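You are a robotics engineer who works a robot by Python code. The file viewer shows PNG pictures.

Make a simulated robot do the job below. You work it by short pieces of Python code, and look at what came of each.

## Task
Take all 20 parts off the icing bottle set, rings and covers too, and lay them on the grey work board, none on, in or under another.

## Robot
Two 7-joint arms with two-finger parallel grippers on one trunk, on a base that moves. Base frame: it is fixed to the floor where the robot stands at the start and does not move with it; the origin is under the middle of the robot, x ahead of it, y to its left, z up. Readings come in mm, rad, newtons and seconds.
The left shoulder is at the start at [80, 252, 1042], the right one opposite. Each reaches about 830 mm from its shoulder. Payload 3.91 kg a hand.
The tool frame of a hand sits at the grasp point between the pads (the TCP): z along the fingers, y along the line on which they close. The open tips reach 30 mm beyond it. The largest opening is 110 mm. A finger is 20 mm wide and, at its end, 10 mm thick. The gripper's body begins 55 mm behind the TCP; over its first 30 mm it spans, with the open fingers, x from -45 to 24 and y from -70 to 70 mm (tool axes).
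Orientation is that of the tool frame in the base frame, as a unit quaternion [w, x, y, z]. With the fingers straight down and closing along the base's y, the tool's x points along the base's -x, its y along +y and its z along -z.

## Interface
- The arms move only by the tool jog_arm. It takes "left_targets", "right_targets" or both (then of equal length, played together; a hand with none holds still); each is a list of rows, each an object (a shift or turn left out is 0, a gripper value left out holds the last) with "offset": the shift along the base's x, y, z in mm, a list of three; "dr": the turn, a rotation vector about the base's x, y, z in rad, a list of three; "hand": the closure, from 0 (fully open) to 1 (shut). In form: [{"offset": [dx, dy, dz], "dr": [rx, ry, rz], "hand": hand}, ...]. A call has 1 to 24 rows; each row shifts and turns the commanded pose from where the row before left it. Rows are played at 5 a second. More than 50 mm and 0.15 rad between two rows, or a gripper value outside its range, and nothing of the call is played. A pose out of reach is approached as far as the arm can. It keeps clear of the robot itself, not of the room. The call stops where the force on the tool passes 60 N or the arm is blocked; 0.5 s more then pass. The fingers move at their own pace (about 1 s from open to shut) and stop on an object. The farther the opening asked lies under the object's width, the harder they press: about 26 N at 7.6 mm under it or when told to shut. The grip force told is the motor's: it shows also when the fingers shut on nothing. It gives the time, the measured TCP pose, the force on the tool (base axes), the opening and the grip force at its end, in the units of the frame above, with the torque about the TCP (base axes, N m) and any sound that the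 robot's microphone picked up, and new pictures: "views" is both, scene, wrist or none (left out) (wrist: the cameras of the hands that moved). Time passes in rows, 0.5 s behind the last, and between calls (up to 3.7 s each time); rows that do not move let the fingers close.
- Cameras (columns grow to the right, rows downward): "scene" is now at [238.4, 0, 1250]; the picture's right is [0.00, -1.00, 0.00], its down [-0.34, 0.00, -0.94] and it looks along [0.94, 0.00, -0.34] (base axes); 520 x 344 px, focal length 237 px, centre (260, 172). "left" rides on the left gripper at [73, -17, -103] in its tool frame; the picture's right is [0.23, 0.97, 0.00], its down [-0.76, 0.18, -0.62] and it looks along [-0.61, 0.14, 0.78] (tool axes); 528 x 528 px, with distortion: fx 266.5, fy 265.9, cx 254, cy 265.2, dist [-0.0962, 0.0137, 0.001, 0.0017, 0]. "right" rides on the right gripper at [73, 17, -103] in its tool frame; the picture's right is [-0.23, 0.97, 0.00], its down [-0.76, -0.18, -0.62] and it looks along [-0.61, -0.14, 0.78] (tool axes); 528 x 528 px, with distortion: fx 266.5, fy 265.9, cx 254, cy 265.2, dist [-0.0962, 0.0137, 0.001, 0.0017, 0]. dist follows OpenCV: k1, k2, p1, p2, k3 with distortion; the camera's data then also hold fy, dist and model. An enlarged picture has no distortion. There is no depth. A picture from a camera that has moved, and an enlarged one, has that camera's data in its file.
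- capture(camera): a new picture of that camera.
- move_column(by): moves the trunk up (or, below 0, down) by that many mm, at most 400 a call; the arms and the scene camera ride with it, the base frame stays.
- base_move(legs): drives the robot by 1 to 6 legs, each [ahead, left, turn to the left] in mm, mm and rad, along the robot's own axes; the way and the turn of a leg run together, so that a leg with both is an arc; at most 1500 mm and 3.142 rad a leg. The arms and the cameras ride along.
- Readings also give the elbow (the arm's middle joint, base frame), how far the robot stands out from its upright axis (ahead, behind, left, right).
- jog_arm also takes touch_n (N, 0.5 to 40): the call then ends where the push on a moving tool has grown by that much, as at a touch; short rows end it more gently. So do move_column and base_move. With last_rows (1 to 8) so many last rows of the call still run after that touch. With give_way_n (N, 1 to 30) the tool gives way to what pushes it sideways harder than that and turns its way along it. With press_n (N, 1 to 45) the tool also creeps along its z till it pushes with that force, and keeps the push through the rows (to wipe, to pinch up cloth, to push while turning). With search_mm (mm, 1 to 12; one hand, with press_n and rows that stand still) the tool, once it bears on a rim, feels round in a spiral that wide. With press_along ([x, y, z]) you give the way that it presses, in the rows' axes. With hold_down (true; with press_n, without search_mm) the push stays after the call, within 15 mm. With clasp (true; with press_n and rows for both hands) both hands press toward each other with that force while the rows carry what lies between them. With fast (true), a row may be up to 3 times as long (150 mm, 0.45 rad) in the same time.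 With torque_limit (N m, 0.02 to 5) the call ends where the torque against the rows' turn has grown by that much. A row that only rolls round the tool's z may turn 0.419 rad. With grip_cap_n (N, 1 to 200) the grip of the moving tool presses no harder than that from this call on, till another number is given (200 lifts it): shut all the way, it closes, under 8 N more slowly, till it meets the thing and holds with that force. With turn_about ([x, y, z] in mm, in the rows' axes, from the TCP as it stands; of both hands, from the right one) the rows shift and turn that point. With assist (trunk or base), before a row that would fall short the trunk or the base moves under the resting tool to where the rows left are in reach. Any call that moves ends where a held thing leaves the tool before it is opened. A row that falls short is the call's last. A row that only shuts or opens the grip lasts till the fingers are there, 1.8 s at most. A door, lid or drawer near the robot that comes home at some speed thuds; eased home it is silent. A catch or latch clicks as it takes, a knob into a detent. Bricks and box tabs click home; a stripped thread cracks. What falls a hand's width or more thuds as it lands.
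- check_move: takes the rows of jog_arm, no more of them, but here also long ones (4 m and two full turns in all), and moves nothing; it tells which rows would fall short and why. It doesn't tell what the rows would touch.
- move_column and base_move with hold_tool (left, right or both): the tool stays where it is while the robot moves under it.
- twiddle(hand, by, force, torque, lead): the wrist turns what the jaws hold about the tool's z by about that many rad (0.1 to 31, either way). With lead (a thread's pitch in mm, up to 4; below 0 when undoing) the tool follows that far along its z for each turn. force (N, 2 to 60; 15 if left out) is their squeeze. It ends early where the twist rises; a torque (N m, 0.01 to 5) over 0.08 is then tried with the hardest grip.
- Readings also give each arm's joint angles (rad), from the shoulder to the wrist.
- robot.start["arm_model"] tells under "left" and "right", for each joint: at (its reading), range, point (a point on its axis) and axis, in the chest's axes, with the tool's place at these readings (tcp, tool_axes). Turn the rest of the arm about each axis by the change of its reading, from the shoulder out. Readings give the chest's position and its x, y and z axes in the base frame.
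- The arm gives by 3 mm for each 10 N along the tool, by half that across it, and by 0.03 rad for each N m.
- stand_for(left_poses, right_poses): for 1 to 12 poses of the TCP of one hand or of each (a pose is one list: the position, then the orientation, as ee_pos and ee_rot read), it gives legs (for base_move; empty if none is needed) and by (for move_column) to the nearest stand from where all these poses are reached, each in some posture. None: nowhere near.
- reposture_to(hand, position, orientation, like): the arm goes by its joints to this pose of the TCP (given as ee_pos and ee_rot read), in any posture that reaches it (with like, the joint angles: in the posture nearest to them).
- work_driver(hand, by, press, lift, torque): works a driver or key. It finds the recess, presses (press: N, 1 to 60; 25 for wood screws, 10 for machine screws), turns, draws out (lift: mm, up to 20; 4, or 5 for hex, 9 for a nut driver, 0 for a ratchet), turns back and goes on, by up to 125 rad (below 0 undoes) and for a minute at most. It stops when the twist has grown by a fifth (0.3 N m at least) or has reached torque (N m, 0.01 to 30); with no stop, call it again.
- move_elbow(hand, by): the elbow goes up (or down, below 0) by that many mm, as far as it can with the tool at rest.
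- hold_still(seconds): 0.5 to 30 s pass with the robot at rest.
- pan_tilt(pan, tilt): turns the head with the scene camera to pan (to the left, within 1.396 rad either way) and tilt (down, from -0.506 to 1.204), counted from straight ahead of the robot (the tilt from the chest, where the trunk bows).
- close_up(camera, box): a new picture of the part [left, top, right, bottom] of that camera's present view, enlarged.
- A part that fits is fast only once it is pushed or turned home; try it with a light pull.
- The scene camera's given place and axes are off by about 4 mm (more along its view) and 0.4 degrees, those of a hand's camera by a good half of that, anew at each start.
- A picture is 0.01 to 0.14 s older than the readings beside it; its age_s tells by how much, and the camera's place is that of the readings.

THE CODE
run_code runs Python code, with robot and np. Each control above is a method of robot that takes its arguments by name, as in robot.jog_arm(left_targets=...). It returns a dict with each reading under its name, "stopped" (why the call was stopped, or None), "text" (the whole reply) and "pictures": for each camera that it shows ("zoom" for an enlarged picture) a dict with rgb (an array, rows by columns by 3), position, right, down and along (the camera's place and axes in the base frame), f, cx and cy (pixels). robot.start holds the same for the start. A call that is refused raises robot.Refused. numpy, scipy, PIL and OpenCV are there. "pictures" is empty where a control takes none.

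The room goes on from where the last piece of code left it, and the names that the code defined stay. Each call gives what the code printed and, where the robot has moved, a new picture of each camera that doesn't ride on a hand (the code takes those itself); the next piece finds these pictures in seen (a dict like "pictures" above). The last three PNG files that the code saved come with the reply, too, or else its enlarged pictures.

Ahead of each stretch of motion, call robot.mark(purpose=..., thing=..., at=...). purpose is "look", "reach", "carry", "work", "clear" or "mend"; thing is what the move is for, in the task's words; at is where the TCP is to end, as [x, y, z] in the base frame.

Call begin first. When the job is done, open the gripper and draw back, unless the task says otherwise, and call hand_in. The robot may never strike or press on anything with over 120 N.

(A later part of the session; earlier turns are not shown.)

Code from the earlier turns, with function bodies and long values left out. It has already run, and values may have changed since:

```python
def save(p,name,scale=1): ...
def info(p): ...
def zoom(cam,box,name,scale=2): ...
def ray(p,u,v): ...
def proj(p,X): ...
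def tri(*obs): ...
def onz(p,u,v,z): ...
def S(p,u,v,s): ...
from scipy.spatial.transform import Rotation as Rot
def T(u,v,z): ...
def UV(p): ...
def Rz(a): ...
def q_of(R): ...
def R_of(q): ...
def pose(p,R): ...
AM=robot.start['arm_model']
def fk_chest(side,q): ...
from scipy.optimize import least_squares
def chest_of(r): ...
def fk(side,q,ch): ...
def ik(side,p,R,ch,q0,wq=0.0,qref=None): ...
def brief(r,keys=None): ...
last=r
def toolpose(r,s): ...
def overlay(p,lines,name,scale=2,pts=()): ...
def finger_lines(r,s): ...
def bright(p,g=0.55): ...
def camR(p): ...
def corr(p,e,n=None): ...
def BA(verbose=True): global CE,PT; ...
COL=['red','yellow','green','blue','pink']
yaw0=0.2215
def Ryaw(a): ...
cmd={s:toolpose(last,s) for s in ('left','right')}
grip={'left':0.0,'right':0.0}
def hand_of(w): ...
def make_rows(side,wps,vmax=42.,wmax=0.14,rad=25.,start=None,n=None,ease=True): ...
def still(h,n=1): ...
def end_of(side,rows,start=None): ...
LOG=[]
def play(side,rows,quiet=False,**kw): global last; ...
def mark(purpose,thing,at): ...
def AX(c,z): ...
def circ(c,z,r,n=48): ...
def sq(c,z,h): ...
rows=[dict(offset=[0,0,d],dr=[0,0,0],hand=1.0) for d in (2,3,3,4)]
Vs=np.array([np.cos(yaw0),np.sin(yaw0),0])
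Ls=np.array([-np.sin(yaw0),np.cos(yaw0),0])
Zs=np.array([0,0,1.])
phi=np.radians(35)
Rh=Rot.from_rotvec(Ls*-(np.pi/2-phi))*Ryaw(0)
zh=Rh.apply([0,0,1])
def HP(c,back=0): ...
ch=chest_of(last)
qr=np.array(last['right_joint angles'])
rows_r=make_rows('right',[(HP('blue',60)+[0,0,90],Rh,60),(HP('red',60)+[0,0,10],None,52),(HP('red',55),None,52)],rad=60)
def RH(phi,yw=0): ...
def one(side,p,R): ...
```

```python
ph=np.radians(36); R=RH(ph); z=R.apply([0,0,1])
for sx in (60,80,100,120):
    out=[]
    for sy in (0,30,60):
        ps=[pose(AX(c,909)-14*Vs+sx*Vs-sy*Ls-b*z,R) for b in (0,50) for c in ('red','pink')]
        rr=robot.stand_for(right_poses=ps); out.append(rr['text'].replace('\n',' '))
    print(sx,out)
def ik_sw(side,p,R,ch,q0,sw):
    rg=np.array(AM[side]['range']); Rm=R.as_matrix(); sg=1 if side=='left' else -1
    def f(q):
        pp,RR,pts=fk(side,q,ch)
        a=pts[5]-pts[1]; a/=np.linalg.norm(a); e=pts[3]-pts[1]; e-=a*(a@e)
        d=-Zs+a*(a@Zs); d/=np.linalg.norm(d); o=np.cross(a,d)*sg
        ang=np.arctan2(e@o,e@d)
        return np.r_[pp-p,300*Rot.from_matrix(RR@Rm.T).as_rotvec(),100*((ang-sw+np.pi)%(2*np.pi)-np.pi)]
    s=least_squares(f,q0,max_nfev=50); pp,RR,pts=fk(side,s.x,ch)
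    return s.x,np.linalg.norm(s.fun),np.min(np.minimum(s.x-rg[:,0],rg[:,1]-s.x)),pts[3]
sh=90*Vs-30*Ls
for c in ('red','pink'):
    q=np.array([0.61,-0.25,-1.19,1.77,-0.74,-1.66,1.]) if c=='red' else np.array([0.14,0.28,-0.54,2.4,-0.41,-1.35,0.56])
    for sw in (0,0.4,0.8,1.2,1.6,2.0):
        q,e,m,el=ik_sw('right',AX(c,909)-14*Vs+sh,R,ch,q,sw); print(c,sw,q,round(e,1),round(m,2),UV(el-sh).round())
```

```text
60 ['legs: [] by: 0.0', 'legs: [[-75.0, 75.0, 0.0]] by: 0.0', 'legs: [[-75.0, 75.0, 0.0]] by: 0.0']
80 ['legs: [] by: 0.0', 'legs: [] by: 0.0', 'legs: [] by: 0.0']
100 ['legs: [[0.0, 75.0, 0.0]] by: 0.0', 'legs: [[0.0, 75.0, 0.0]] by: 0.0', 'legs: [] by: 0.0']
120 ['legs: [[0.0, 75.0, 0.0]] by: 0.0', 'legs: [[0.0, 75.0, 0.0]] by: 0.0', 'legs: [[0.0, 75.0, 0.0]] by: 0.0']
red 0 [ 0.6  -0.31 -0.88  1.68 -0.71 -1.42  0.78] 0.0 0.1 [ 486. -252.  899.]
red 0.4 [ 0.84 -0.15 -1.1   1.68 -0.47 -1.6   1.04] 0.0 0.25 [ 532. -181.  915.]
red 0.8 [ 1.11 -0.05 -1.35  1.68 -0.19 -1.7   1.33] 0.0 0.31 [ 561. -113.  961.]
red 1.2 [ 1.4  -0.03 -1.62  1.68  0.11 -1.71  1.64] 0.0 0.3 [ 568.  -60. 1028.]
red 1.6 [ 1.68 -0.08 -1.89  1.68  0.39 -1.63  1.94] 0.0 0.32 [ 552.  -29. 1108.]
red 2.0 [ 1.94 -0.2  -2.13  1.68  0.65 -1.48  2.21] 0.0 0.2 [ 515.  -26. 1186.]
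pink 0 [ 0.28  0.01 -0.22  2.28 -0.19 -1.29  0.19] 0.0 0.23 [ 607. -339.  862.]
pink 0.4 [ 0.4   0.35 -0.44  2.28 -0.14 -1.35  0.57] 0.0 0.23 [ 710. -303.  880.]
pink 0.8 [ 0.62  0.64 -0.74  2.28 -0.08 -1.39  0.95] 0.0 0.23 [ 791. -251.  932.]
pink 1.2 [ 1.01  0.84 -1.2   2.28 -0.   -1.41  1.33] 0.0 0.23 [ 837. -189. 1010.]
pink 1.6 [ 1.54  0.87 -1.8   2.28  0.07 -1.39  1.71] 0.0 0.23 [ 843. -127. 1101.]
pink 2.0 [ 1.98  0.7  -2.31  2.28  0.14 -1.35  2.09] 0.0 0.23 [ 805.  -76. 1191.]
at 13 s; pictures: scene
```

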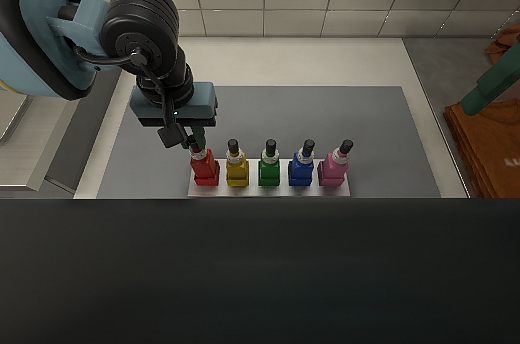

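```python
mark('reach','red bottle',HP('red'))
r=robot.base_move(legs=[[-85.,50.,0.]],hold_tool='left'); brief(r); last=r
print(r['robot x, y, heading'],r['chest position'],UV(r['left_ee_pos']))
cmd={s:toolpose(r,s) for s in ('left','right')}
lH=zoom('left',[165,130,345,310],'a.png',1.5)
phi=np.radians(36); Rh=RH(phi); zh=Rh.apply([0,0,1])
rows_r=make_rows('right',[(HP('green',60)+[0,0,90],Rh,60),(HP('red',60)+[0,0,10],None,52),(HP('red',50),None,52)],rad=60)
print(len(rows_r)); print(robot.check_move(right_targets=rows_r)['text'])
```

```text
t 15.3 stopped: None
  left [698.9, -71.5, 1007.0] [0.001, -0.112, 0.994, 0.001] F [-0.2, -0.1, -1.1] M [0.0, 0.04, 0.02] w 18.7 g 26.6 q [1.963, 0.422, -1.625, 1.714, -1.539, 1.529, -1.857]
  right [630.2, -458.6, 1183.1] [0.0, -0.114, 0.993, -0.001] F [-0.2, 0.2, 0.2] M [-0.03, -0.01, -0.01] w 109.8 g 0.1 q [0.241, 2.292, 0.471, 2.253, 2.318, -1.344, 0.812]
[252.2, -249.4, 0.233] [278.5, -245.3, 1202.9] [ 261.22   88.49 1007.  ]
13
right hand would fall short: row 7, 8, 9, 10, 11, 12 (row 7: joint 1, 2, 4 at its end (1 is at the shoulder); short by 27.0 mm and 0.087 rad; another posture of the arm reaches the last pose; with assist the robot looks for a place from which the rows are in reach)
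at 15 s; pictures: scene, a.png
```

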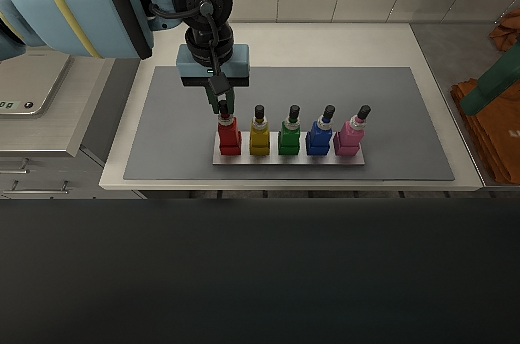

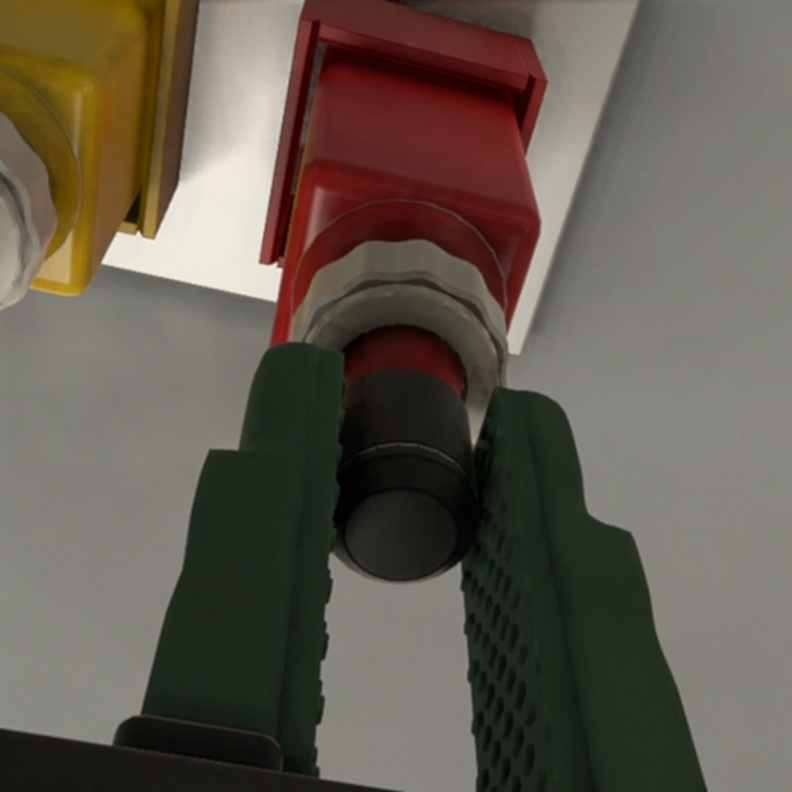

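```python
ch=chest_of(last); qr=np.array(last['right_joint angles'])
tgt=T(420,10,1040)
for q0 in ([1.1,0.3,-1.3,2.1,0,-1.6,1.4],):
    qt,e,m,el=ik_sw('right',tgt,Rh,ch,np.array(q0),1.1); print(qt,e,m,UV(el))
alt=qt.copy(); alt[4]+=np.pi; alt[5]*=-1; alt[6]-=np.pi
for name,qq in (('direct',qt),('flipped',alt)):
    print(name,qq)
    for t in np.linspace(0,1,9):
        p,R,pts=fk('right',qr+(qq-qr)*t,ch); print('  ',UV(p).round(),'z',R[:,2].round(2),'wrist',UV(pts[5]).round(),'elbow',UV(pts[3]).round())
for c in COL:
    print(c,ik_sw('right',HP(c),Rh,ch,qt,1.1)[:3],ik_sw('right',HP(c,50),Rh,ch,qt,1.1)[2])
for c in ('green','pink'):
    print('down',c,ik_sw('right',AX(c,964),Ryaw(0),ch,np.array([1.6,0.5,-1.6,1.9,1.4,-1.4,1.5]),1.5)[:3])
```

```text
[ 1.37  0.42 -1.3   2.49  0.22 -2.1   1.43] 5.15533492999813e-13 -0.09572955569529018 [ 695.71  -65.78 1038.09]
direct [ 1.37  0.42 -1.3   2.49  0.22 -2.1   1.43]
   [ 624.  -63. 1182.] z [-0. -0. -1.] wrist [ 624.  -63. 1372.] elbow [ 830. -288. 1422.]
   [ 699.  -61. 1149.] z [ 0.06 -0.02 -1.  ] wrist [ 692.  -71. 1339.] elbow [ 880. -315. 1359.]
   [ 741.  -59. 1099.] z [ 0.09 -0.04 -0.99] wrist [ 729.  -75. 1288.] elbow [ 911. -324. 1284.]
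   [ 746.  -50. 1043.] z [ 0.13 -0.06 -0.99] wrist [ 729.  -71. 1232.] elbow [ 922. -311. 1205.]
   [717. -31. 998.] z [ 0.19 -0.07 -0.98] wrist [ 695.  -63. 1184.] elbow [ 911. -277. 1133.]
   [660.  -6. 973.] z [ 0.3  -0.07 -0.95] wrist [ 635.  -58. 1154.] elbow [ 880. -228. 1076.]
   [585.  16. 974.] z [ 0.45 -0.03 -0.89] wrist [ 559.  -67. 1143.] elbow [ 831. -171. 1040.]
   [502.  24. 998.] z [ 0.63  0.05 -0.77] wrist [ 483.  -95. 1145.] elbow [ 768. -114. 1028.]
   [ 420.   10. 1040.] z [ 0.79  0.18 -0.59] wrist [ 420. -144. 1152.] elbow [ 696.  -66. 1038.]
flipped [ 1.37  0.42 -1.3   2.49  3.36  2.1  -1.71]
   [ 624.  -63. 1182.] z [-0. -0. -1.] wrist [ 624.  -63. 1372.] elbow [ 830. -288. 1422.]
   [ 590.  -30. 1184.] z [ 0.09  0.57 -0.81] wrist [ 692.  -71. 1339.] elbow [ 880. -315. 1359.]
   [ 577.   13. 1216.] z [ 0.27  0.89 -0.37] wrist [ 729.  -75. 1288.] elbow [ 911. -324. 1284.]
   [ 591.   58. 1241.] z [0.5  0.86 0.05] wrist [ 729.  -71. 1232.] elbow [ 922. -311. 1205.]
   [ 606.   99. 1229.] z [0.72 0.65 0.24] wrist [ 695.  -63. 1184.] elbow [ 911. -277. 1133.]
   [ 589.  124. 1180.] z [0.88 0.45 0.14] wrist [ 635.  -58. 1154.] elbow [ 880. -228. 1076.]
   [ 532.  120. 1119.] z [ 0.93  0.36 -0.13] wrist [ 559.  -67. 1143.] elbow [ 831. -171. 1040.]
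   [ 464.   77. 1067.] z [ 0.86  0.3  -0.41] wrist [ 484.  -95. 1145.] elbow [ 768. -114. 1028.]
   [ 420.   10. 1040.] z [ 0.79  0.18 -0.59] wrist [ 420. -144. 1152.] elbow [ 696.  -66. 1038.]
red (array([ 1.31,  0.03, -1.56,  1.76,  0.02, -1.74,  1.56]), np.float64(1.1753032885044173e-12), np.float64(0.27129910453434336)) 0.11015632048881696
yellow (array([ 1.27,  0.25, -1.52,  1.97, -0.01, -1.73,  1.52]), np.float64(3.8487385281269717e-13), np.float64(0.2813015667989407)) 0.1142556206355565
green (array([ 1.19,  0.47, -1.43,  2.13, -0.04, -1.66,  1.45]), np.float64(3.0351609812890304e-13), np.float64(0.3456448765767519)) 0.1769674316246419
blue (array([ 1.05,  0.68, -1.27,  2.24, -0.05, -1.54,  1.34]), np.float64(5.593691560101378e-13), np.float64(0.26942388806796647)) 0.10376852953385374
pink (array([ 0.8 ,  0.85, -0.97,  2.31, -0.02, -1.36,  1.2 ]), np.float64(3.4610839666189877e-13), np.float64(0.20687006347484127)) 0.0335714435697545
down green (array([ 1.8 ,  0.41, -1.54,  1.7 ,  1.46, -1.57,  1.3 ]), np.float64(5.276525978920249e-13), np.float64(0.4375590133743672))
down pink (array([ 1.75,  0.79, -1.48,  1.86,  1.45, -1.58,  1.07]), np.float64(1.5764801403061427e-13), np.float64(0.43205520230113836))
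at 15 s; pictures: none, as the robot has not moved
```

```python
for (u,v,z,pd,sw) in [(560,20,1030,60,1.3),(520,20,1020,55,1.3),(600,30,1050,65,1.4),(480,20,1000,45,1.2)]:
    Rt=RH(np.radians(pd)); qt,e,m,el=ik_sw('right',T(u,v,z),Rt,ch,np.array([1.3,0.6,-1.3,2.2,0.5,-1.6,1.4]),sw)
    path=np.array([UV(fk('right',qr+(qt-qr)*t,ch)[0]) for t in np.linspace(0,1,9)])
    print((u,v,z,pd),qt,round(m,2),UV(el).round()); print(path.round().T)
```

```text
(560, 20, 1030, 60) [ 1.46  0.98 -1.07  2.48  0.97 -1.73  1.32] 0.04 [ 850. -147. 1117.]
[[ 624.  680.  716.  731.  725.  700.  661.  613.  560.]
 [ -63.  -63.  -64.  -61.  -50.  -33.  -13.    6.   20.]
 [1182. 1166. 1138. 1104. 1070. 1043. 1026. 1023. 1030.]]
(520, 20, 1020, 55) [ 1.49  0.85 -1.2   2.5   0.8  -1.78  1.44] 0.02 [ 819. -115. 1105.]
[[ 624.  685.  722.  733.  720.  687.  638.  581.  520.]
 [ -63.  -63.  -64.  -59.  -47.  -28.   -7.   11.   20.]
 [1182. 1161. 1127. 1086. 1048. 1020. 1006. 1007. 1020.]]
(600, 30, 1050, 65) [ 1.66  1.12 -1.18  2.39  1.2  -1.61  1.21] 0.12 [ 877. -173. 1163.]
[[ 624.  678.  715.  733.  731.  712.  681.  642.  600.]
 [ -63.  -62.  -63.  -59.  -48.  -31.  -10.   11.   30.]
 [1182. 1173. 1152. 1124. 1094. 1070. 1053. 1047. 1050.]]
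(480, 20, 1000, 45) [ 1.35  0.69 -1.27  2.51  0.42 -1.87  1.45] 0.01 [ 778. -103. 1055.]
[[ 624.  693.  735.  746.  728.  686.  625.  554.  480.]
 [ -63.  -60.  -60.  -54.  -39.  -18.    3.   18.   20.]
 [1182. 1153. 1108. 1058. 1013.  981.  969.  976. 1000.]]
at 15 s; pictures: none, as the robot has not moved
```

```python
Rt=RH(np.radians(63)); pt=T(590,38,1055)
qt,e,m,el=ik_sw('right',pt,Rt,ch,np.array([1.6,1.1,-1.2,2.4,1.2,-1.6,1.2]),1.35); print(qt,m)
mark('reach','red bottle',HP('red'))
r=robot.reposture_to(hand='right',position=[float(x) for x in pt],orientation=q_of(Rt),like=[float(x) for x in qt]); brief(r); last=r
cmd['right']=(pt,Rt); print(UV(r['right_ee_pos']),UV(r['right_elbow']))
rows_r=make_rows('right',[(T(480,22,1005),RH(np.radians(48)),80),(HP('yellow',62)+[0,0,5],Rh,52),(HP('red',58),None,52),(HP('red',45),None,52)],rad=50)
print(len(rows_r)); print(robot.check_move(right_targets=rows_r)['text'])
p=cmd['right'][0].copy()
for w in rows_r: p=p+w['offset']; print(UV(p).round(),end=' ')
```

```text
[ 1.6   1.07 -1.1   2.38  1.15 -1.66  1.21] 0.12861186739657926
t 18.9 stopped: None
  left [698.3, -71.4, 1007.6] [0.001, -0.112, 0.994, 0.001] F [0.1, 0.4, -2.0] M [-0.01, 0.04, 0.02] w 18.7 g 26.3 q [1.96, 0.421, -1.627, 1.712, -1.541, 1.525, -1.857]
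  right [723.6, -403.8, 1054.5] [0.233, -0.105, 0.966, 0.025] F [-0.1, 0.2, 0.6] M [0.0, -0.01, 0.01] w 109.8 g 0.0 q [1.553, 1.059, -1.061, 2.379, 1.129, -1.674, 1.203]
[ 590.69   38.67 1054.5 ] [ 863.44 -163.15 1145.1 ]
10
every row is in reach
[ 570.   35. 1046.] [ 533.   30. 1029.] [ 496.   25. 1013.] [458.  23. 997.] [420.  22. 983.] [381.  23. 968.] [343.  23. 956.] [303.  25. 947.] [267.  28. 942.] [261.  37. 935.]
at 19 s; pictures: scene
```

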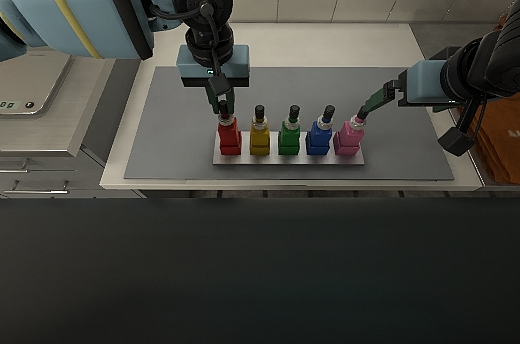

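```python
rows_r=make_rows('right',[(T(480,20,1005),RH(np.radians(48)),80),(HP('yellow',64)+[0,0,5],Rh,52),(HP('red',60),None,52),(HP('red',52),None,52)],rad=50)
r=play('right',rows_r)
print(UV(r['right_elbow']))
r4=robot.capture(camera='right')['pictures']['right']; save(bright(r4,0.8),'a.png',1.7)
rB=zoom('right',[170,110,390,330],'b.png',2)
sH=zoom('scene',[170,80,350,199],'c.png',2)
```

```text
right t=21.3 rows=10 stop=None uv=[259.79  30.96 941.2 ] yaw=0.00 err=[-0.6   0.86  1.64] [-6.38  1.87 -1.91] F=[-0.3, 0.4, -0.8] M=[-0.03, 0.03, 0.0] w=51.9 g=0.1
   q [1.4, 0.003, -1.62, 1.904, 0.119, -1.901, 1.658] chest [275.9, -245.3, 1203.4]
  > right joints allow a turn about the tool's z of: [2.094, -2.793]
[ 555.37  -51.43 1028.8 ]
at 21 s; pictures: scene, a.png, b.png, c.png
```

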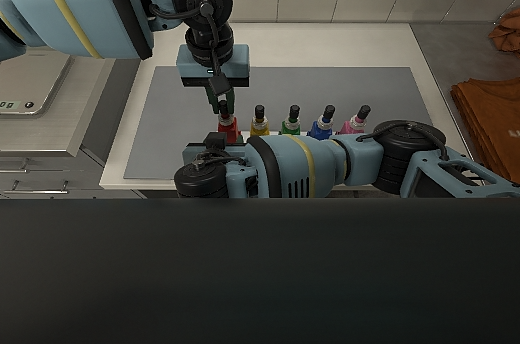

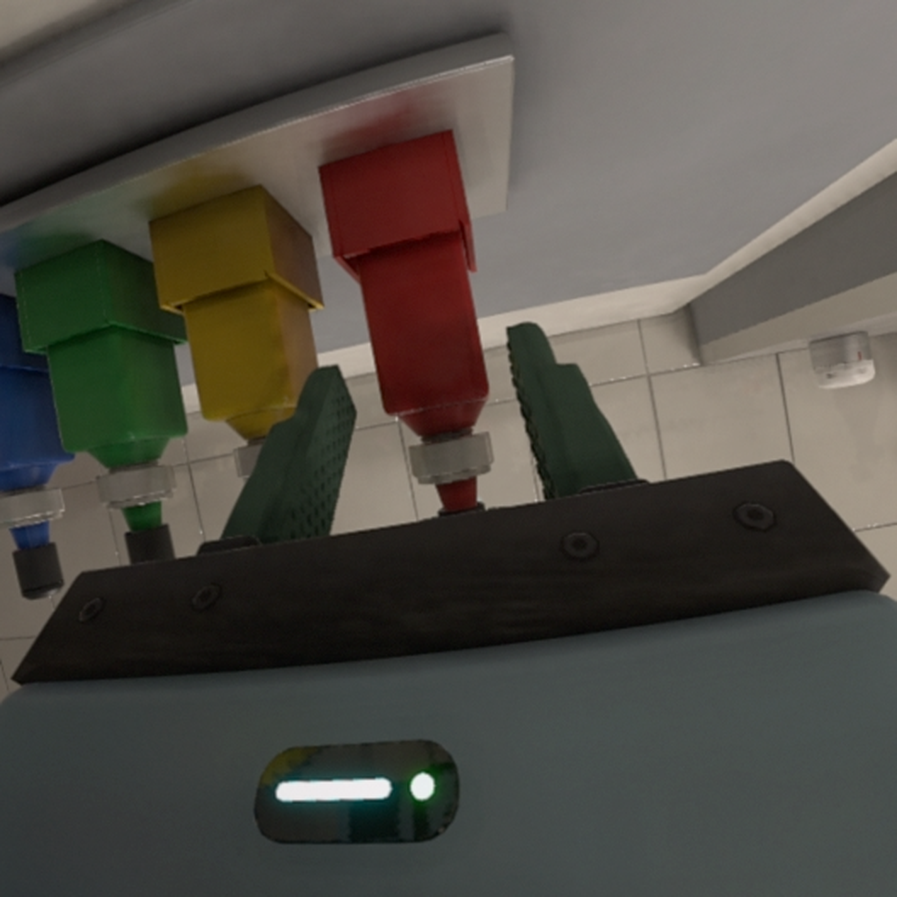

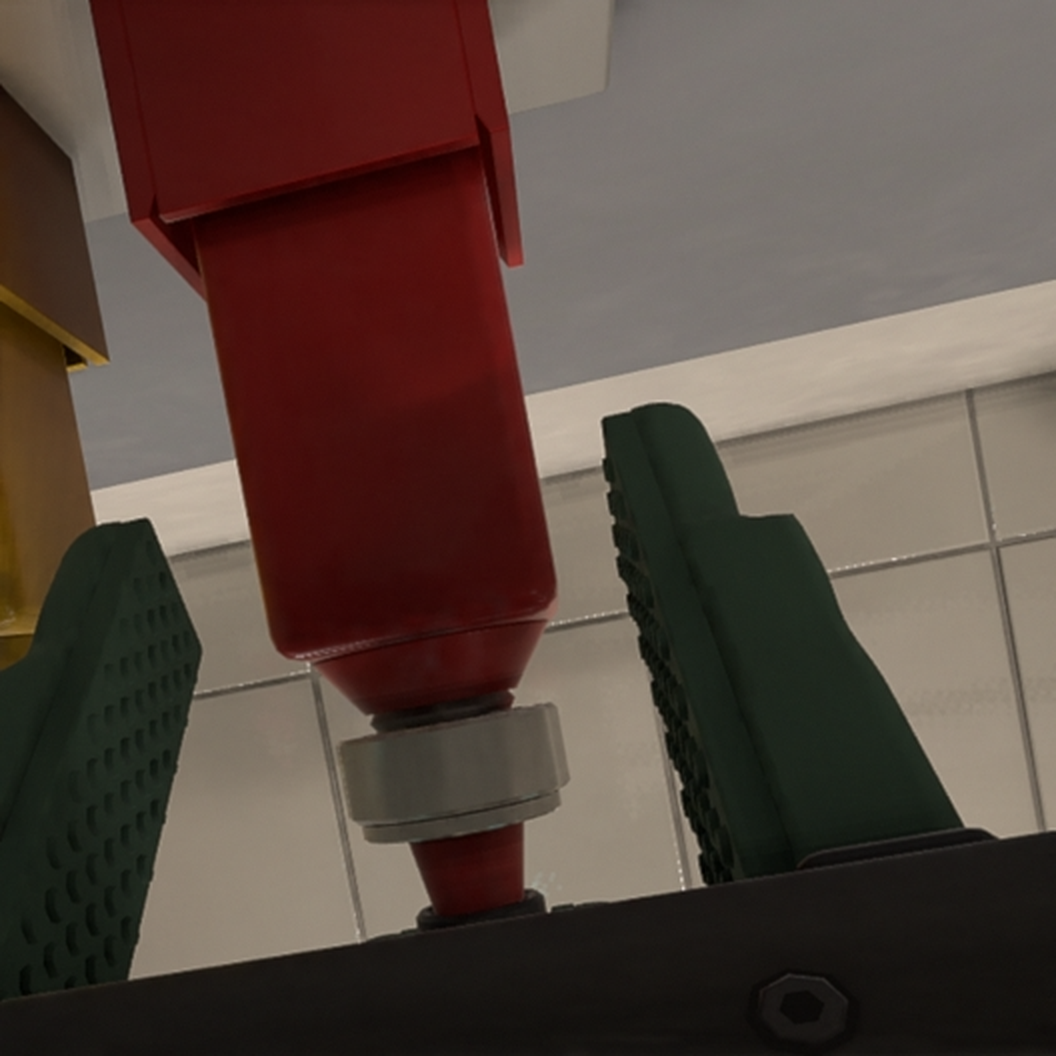

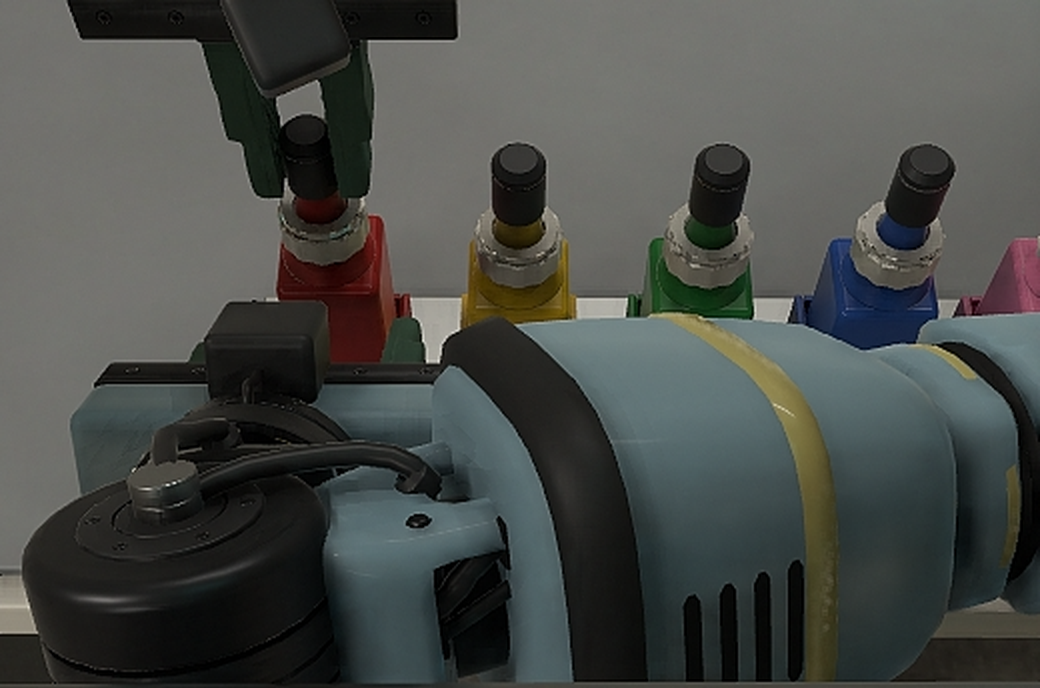

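```python
def model(c,dz=0):
    c=np.array(c); zt=985.3+dz
    return [circ(c,zt,6.5),circ(c,zt-25,9.7),circ(c,zt-37,15),circ(c,zt-41,17),circ(c,zt-52,17),sq(c,zt-66,19.5),sq(c,873.3,24.5),sq(c,838.6,24.5)]
overlay(bright(corr(rB,CE['right']),0.8),model(PT['red'],12.5)+finger_lines(last,'right'),'a.png')
rC=robot.close_up(camera='right',box=[0,10,320,330])['pictures']['zoom']
overlay(bright(corr(rC,CE['right']),0.8),model(PT['red'],12.5)+model(PT['yellow'])+model(PT['green']),'b.png');
```

```text
at 21 s; pictures: a.png, b.png
```

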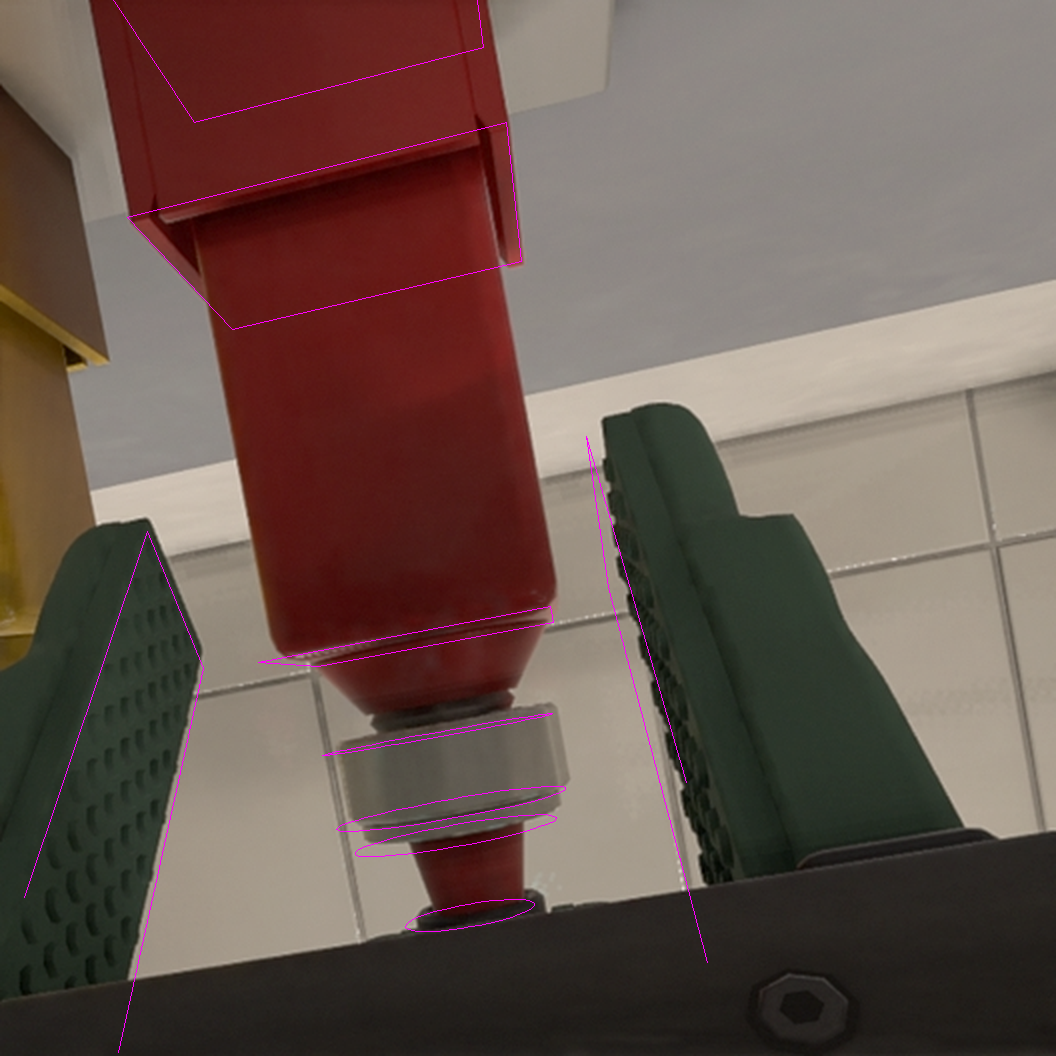

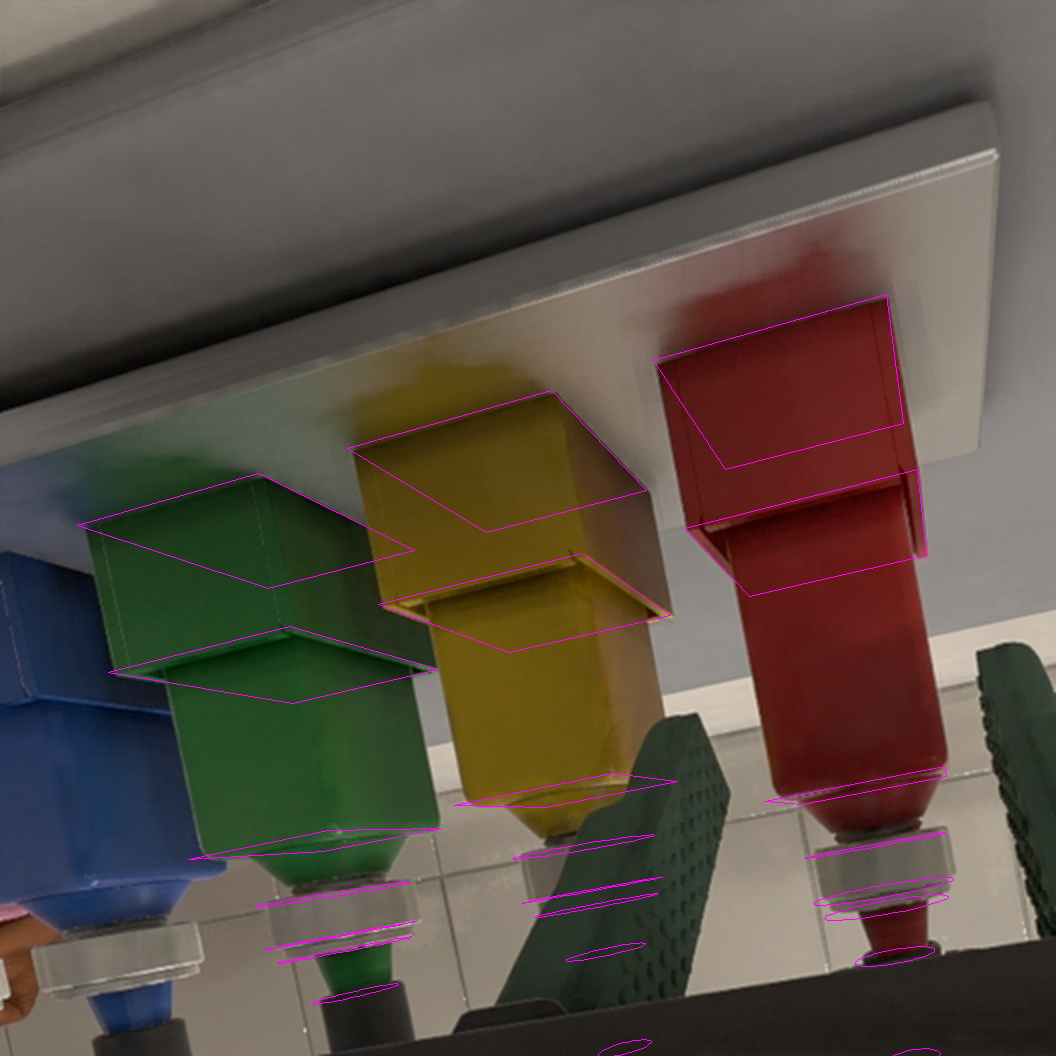

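```python
def play2(rl,rr,**kw):
    global last
    n=max(len(rl),len(rr))
    def pad(rows,s):
        h=rows[-1]['hand'] if rows else grip[s]
        return rows+still(h,n-len(rows))
    rl=pad(rl,'left'); rr=pad(rr,'right')
    r=robot.jog_arm(left_targets=rl,right_targets=rr,**kw); last=r; LOG.append(r)
    print(f"t={r['t']} rows={n} stop={r['stopped']}")
    for side,rows in (('left',rl),('right',rr)):
        p,R=end_of(side,rows); mp,mR=toolpose(r,side); grip[side]=rows[-1]['hand']
        cmd[side]=(mp,mR) if r['stopped'] else (p,R)
        print(f" {side} uv={UV(mp)} err={mp-p} {(mR*R.inv()).as_rotvec()*1000} F={r[side+'_ft_force']} M={r[side+'_ft_torque']} w={r[side+'_width']} g={r[side+'_gripper_force']} q={r[side+'_joint angles']}")
    for ln in r['text'].split('\n'):
        if not ln.startswith(('left_','right_','t:','trunk','robot x','stands','chest','head','left joints','right joints')): print('  >',ln)
    return r
mark('reach','red bottle',HP('red'))
rl=make_rows('left',[(AX('red',995.0),None,None)],vmax=6)
rr=make_rows('right',[(HP('red')-0.5*Ls,None,48)],vmax=18)+still(1.0)
r=play2(rl,rr)
```

```text
t=23.5 rows=6 stop=None
 left uv=[261.49  86.07 995.  ] err=[-1.2  -0.86  0.  ] [0. 0. 0.] F=[0.3, -0.2, -1.4] M=[0.02, 0.03, 0.0] w=18.7 g=25.6 q=[1.946, 0.421, -1.635, 1.719, -1.56, 1.511, -1.85]
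 right uv=[260.68  73.53 908.7 ] err=[-0.05  0.7  -0.3 ] [-0.17  2.56 -0.97] F=[0.5, -0.3, 0.8] M=[-0.03, 0.02, 0.02] w=39.8 g=25.8 q=[1.398, 0.031, -1.63, 1.761, 0.106, -1.726, 1.651]
at 24 s; pictures: scene
```

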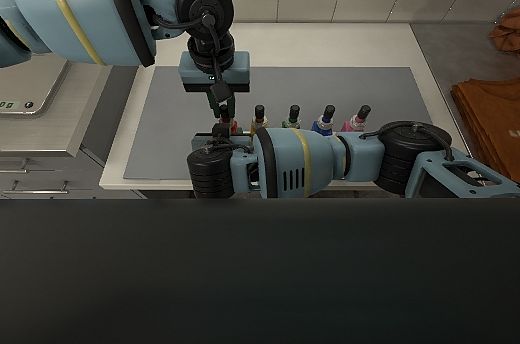

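```python
mark('work','red cover',AX('red',1027))
rows=[dict(offset=[0,0,d],dr=[0,0,0],hand=1.0) for d in (3,4,5,8,12)]
r=play('left',rows)
print(r['right_ft_force'],UV(r['right_ee_pos']))
lI=zoom('left',[165,130,345,310],'a.png',1.5)
rD=zoom('right',[170,130,390,350],'b.png',1.5)
sI=zoom('scene',[180,80,290,153],'c.png',2)
```

```text
left t=24.9 rows=5 stop=None uv=[ 261.     86.18 1024.9 ] yaw=0.00 err=[-1.2  -0.36 -2.1 ] [0. 0. 0.] F=[0.0, -0.7, 0.7] M=[0.01, -0.03, 0.05] w=18.7 g=26.2
   q [1.99, 0.422, -1.6, 1.717, -1.513, 1.559, -1.854] chest [275.8, -245.2, 1202.9]
  > left joints allow a turn about the tool's z of: [1.047, -4.887]
  > heard: pop
[0.0, 0.7, 0.4] [260.86  73.39 908.6 ]
at 25 s; pictures: scene, a.png, b.png, c.png
```

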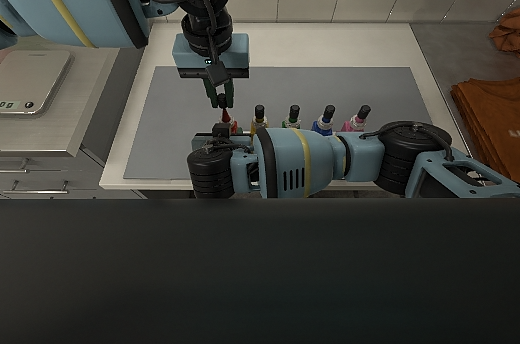

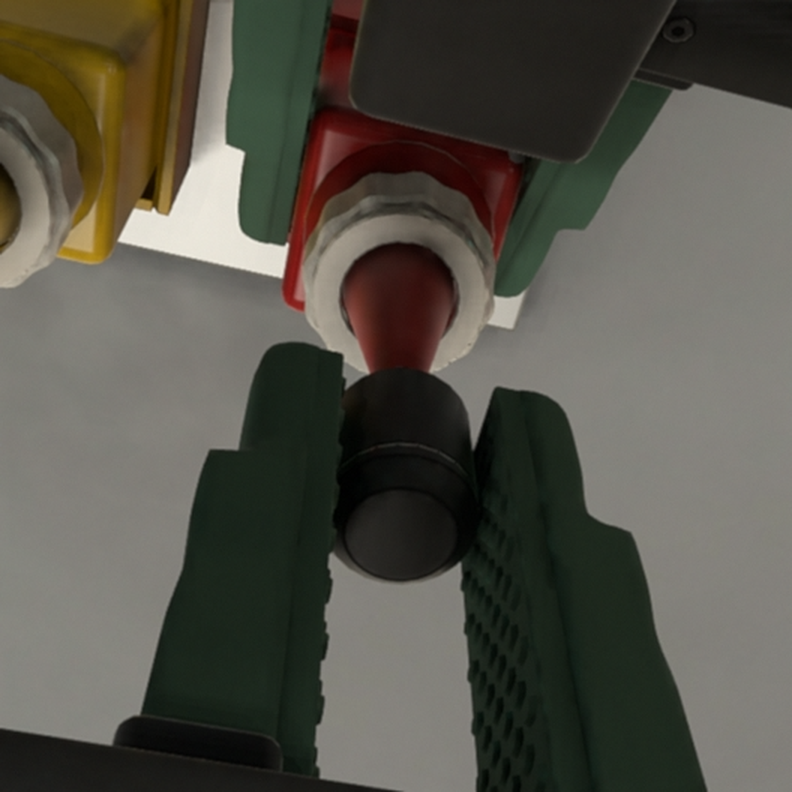

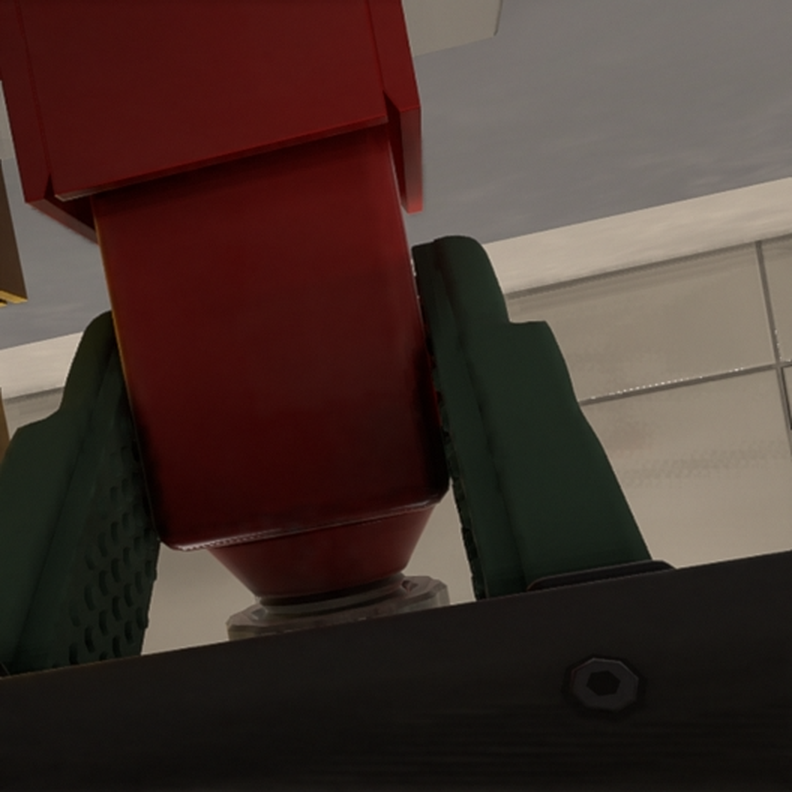

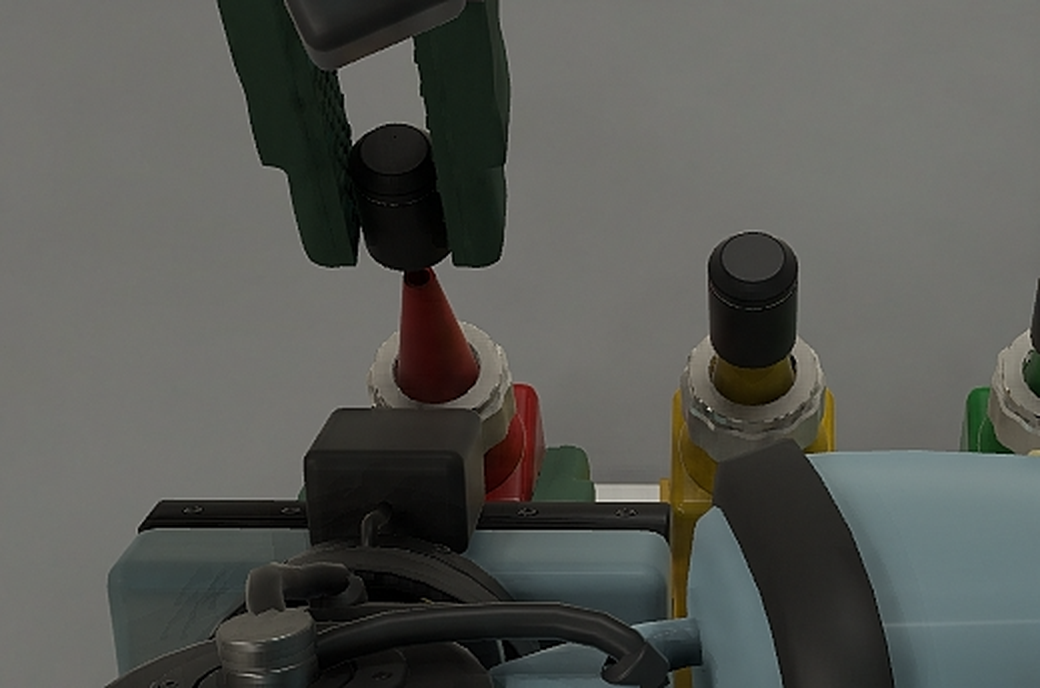

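```python
COVP={c:(48,v) for c,v in zip(COL,(228,184,140,96,52))}
def holder_shift(a,b):
    return still(hand_of(50),2)+make_rows('right',[(HP(a,56),None,50),(HP(b,56),None,50),(HP(b,50),None,50)],vmax=36,rad=14)
u,v=COVP['red']
mark('carry','red cover',T(u,v,862.5))
rl=make_rows('left',[(T(200,125,1024),None,None),(T(u,v,915),None,None),(T(u,v,868),None,None)],rad=45)
grip['right']=hand_of(50)
rr=holder_shift('red','yellow')
print(robot.check_move(left_targets=rl)['text'],robot.check_move(right_targets=rr)['text'],len(rl),len(rr))
r=play2(rl,rr)
r=play('left',[dict(offset=[0,0,-1.5],dr=[0,0,0],hand=1.0) for _ in range(7)],touch_n=2.5)
lJ=zoom('left',[165,130,345,310],'a.png',1.5)
sJ=zoom('scene',[120,70,230,143],'c.png',2)
```

```text
every row is in reach every row is in reach 9 7
t=27.2 rows=9 stop=None
 left uv=[ 48.17 225.09 867.3 ] err=[-2.8  -0.81 -0.7 ] [-1.76 -2.21 -3.98] F=[-0.6, 0.5, -0.7] M=[-0.02, 0.05, -0.01] w=18.7 g=25.4 q=[1.719, 0.555, -1.656, 1.037, -1.625, 1.316, -2.651]
 right uv=[330.85  30.86 937.1 ] err=[-2.32  1.51 -1.29] [-0.17  2.56 -0.97] F=[0.7, -0.7, 1.0] M=[0.02, -0.03, -0.03] w=49.8 g=0.1 q=[1.407, 0.225, -1.634, 2.108, 0.108, -1.88, 1.67]
left t=29.0 rows=7 stop=stopped in row 6 (left hand): the force on the tool changed by as much as was asked; the commanded pose now lies on the row's line, as far along as the tool got uv=[ 47.03 226.38 861.7 ] yaw=0.00 err=[-1.8   0.59  4.2 ] [-2.21  1.76  0.  ] F=[0.2, 0.4, 0.4] M=[0.0, 0.06, 0.01] w=18.7 g=25.9
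   q [1.71, 0.543, -1.655, 1.014, -1.625, 1.309, -2.662] chest [275.7, -245.2, 1203.2]
  > left joints allow a turn about the tool's z of: [0.349, -5.585]
  > stopped in row 6 (left hand): the force on the tool changed by as much as was asked; the commanded pose now lies on the row's line, as far along as the tool got
at 29 s; pictures: scene, a.png, c.png
```

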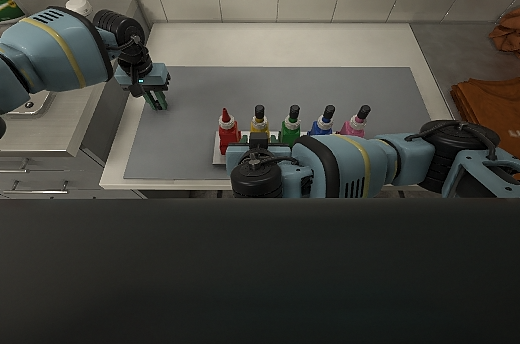

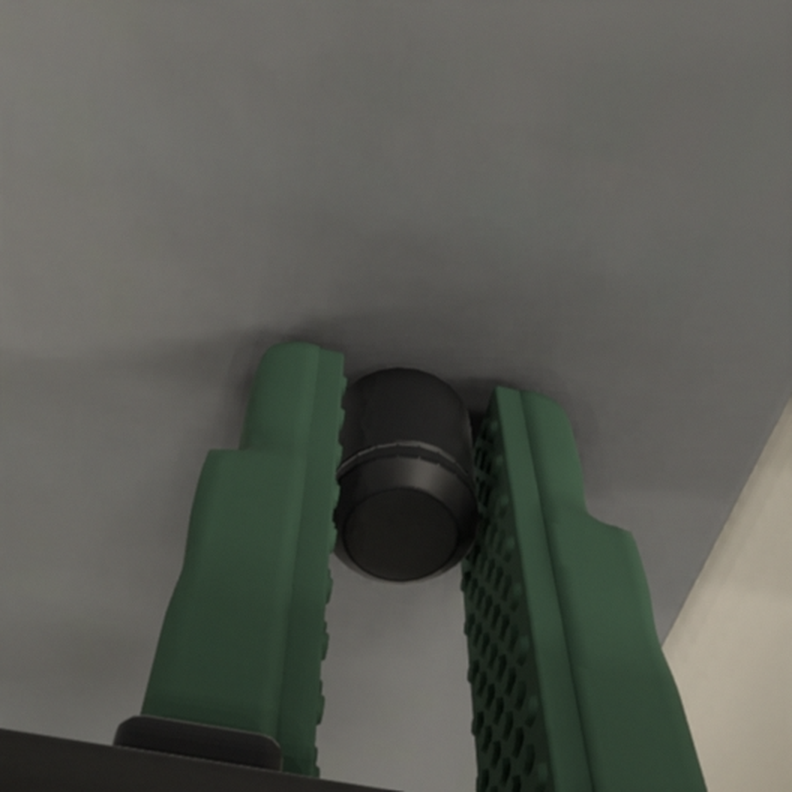

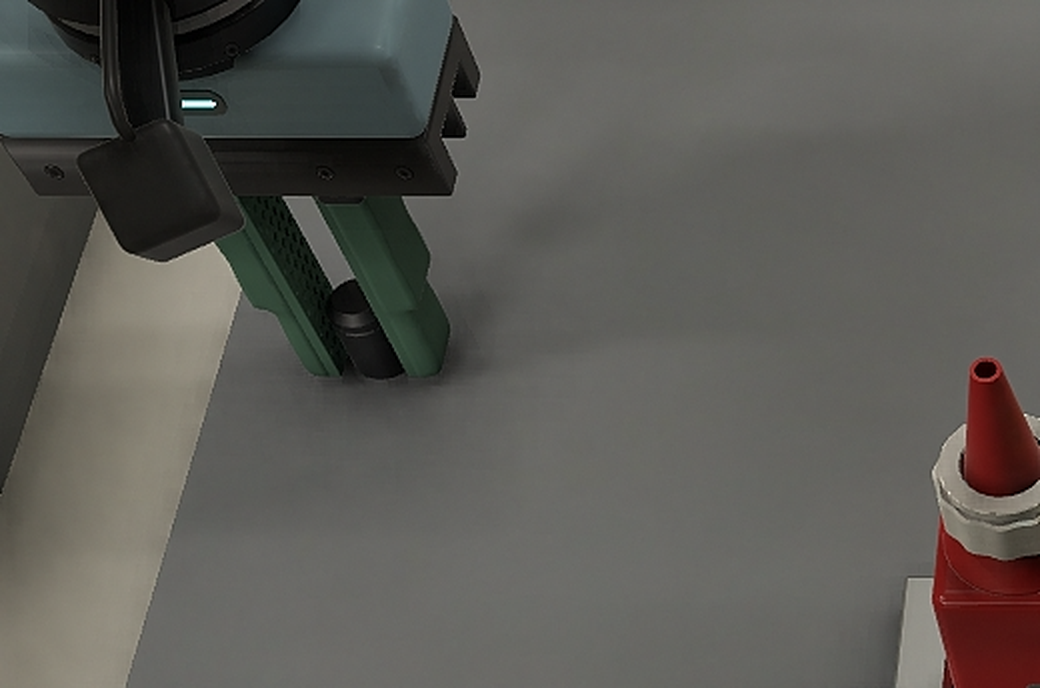

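```python
def nudge(side,g=0.35):
    mp,mR=toolpose(last,side); p,R=cmd[side]
    cmd[side]=(p+g*(mp-p), Rot.from_rotvec(g*(mR*R.inv()).as_rotvec())*R)
def release(side,w,thing,at,n=1):
    mark('clear',thing,at); return play(side,still(hand_of(w),n),quiet=True)
cmd['left']=(cmd['left'][0],Ryaw(0))
u,v=COVP['red']
mark('clear','red cover',T(u,v,905))
up=make_rows('left',[(T(u,v,905),None,None)],vmax=30,ease=False,n=2)
for w in up: w['hand']=hand_of(36)
r=play('left',still(hand_of(36),1)+up,quiet=True)
mark('reach','yellow cover',AX('yellow',994.5))
rl=make_rows('left',[(T(215,125,1040),None,40),(AX('yellow',1046),Ryaw(0),40),(AX('yellow',994.5),None,34)],rad=24)
rr=make_rows('right',[(HP('yellow')-0.5*Ls,None,48)],vmax=18)
rr=still(grip['right'],len(rl)-len(rr))+rr
print(len(rl))
r=play2(rl,rr)
lK=robot.close_up(camera='left',box=[165,130,345,310])['pictures']['zoom']; overlay(corr(lK,CE['left']),model(PT['yellow']),'a.png',1.5)
rK=robot.close_up(camera='right',box=[170,130,390,350])['pictures']['zoom']; overlay(bright(corr(rK,CE['right']),.8),model(PT['yellow']),'b.png',1.5);
```

```text
left t=30.3 rows=3 stop=None uv=[ 48.14 229.   905.3 ] yaw=0.00 err=[1.   0.09 0.3 ] [-1.77 -2.21  2.91] F=[0.8, 0.5, 0.0] M=[0.01, -0.03, 0.0] w=35.7 g=0.1
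  > left joints allow a turn about the tool's z of: [0.349, -5.585]
11
t=33.2 rows=11 stop=None
 left uv=[334.04  86.65 991.8 ] err=[-0.34 -1.15 -2.7 ] [ 4.2  -1.55  0.92] F=[-0.7, 0.1, 0.0] M=[0.0, 0.02, -0.04] w=33.6 g=0.2 q=[1.911, 0.213, -1.609, 1.559, -1.58, 1.532, -1.799]
 right uv=[333.97  72.41 906.6 ] err=[-0.69 -0.69 -2.4 ] [-0.84  0.69 -3.75] F=[-0.4, 0.6, 0.2] M=[0.0, 0.02, 0.01] w=48.4 g=0.0 q=[1.386, 0.248, -1.635, 1.96, 0.084, -1.714, 1.649]
at 33 s; pictures: scene, a.png, b.png
```

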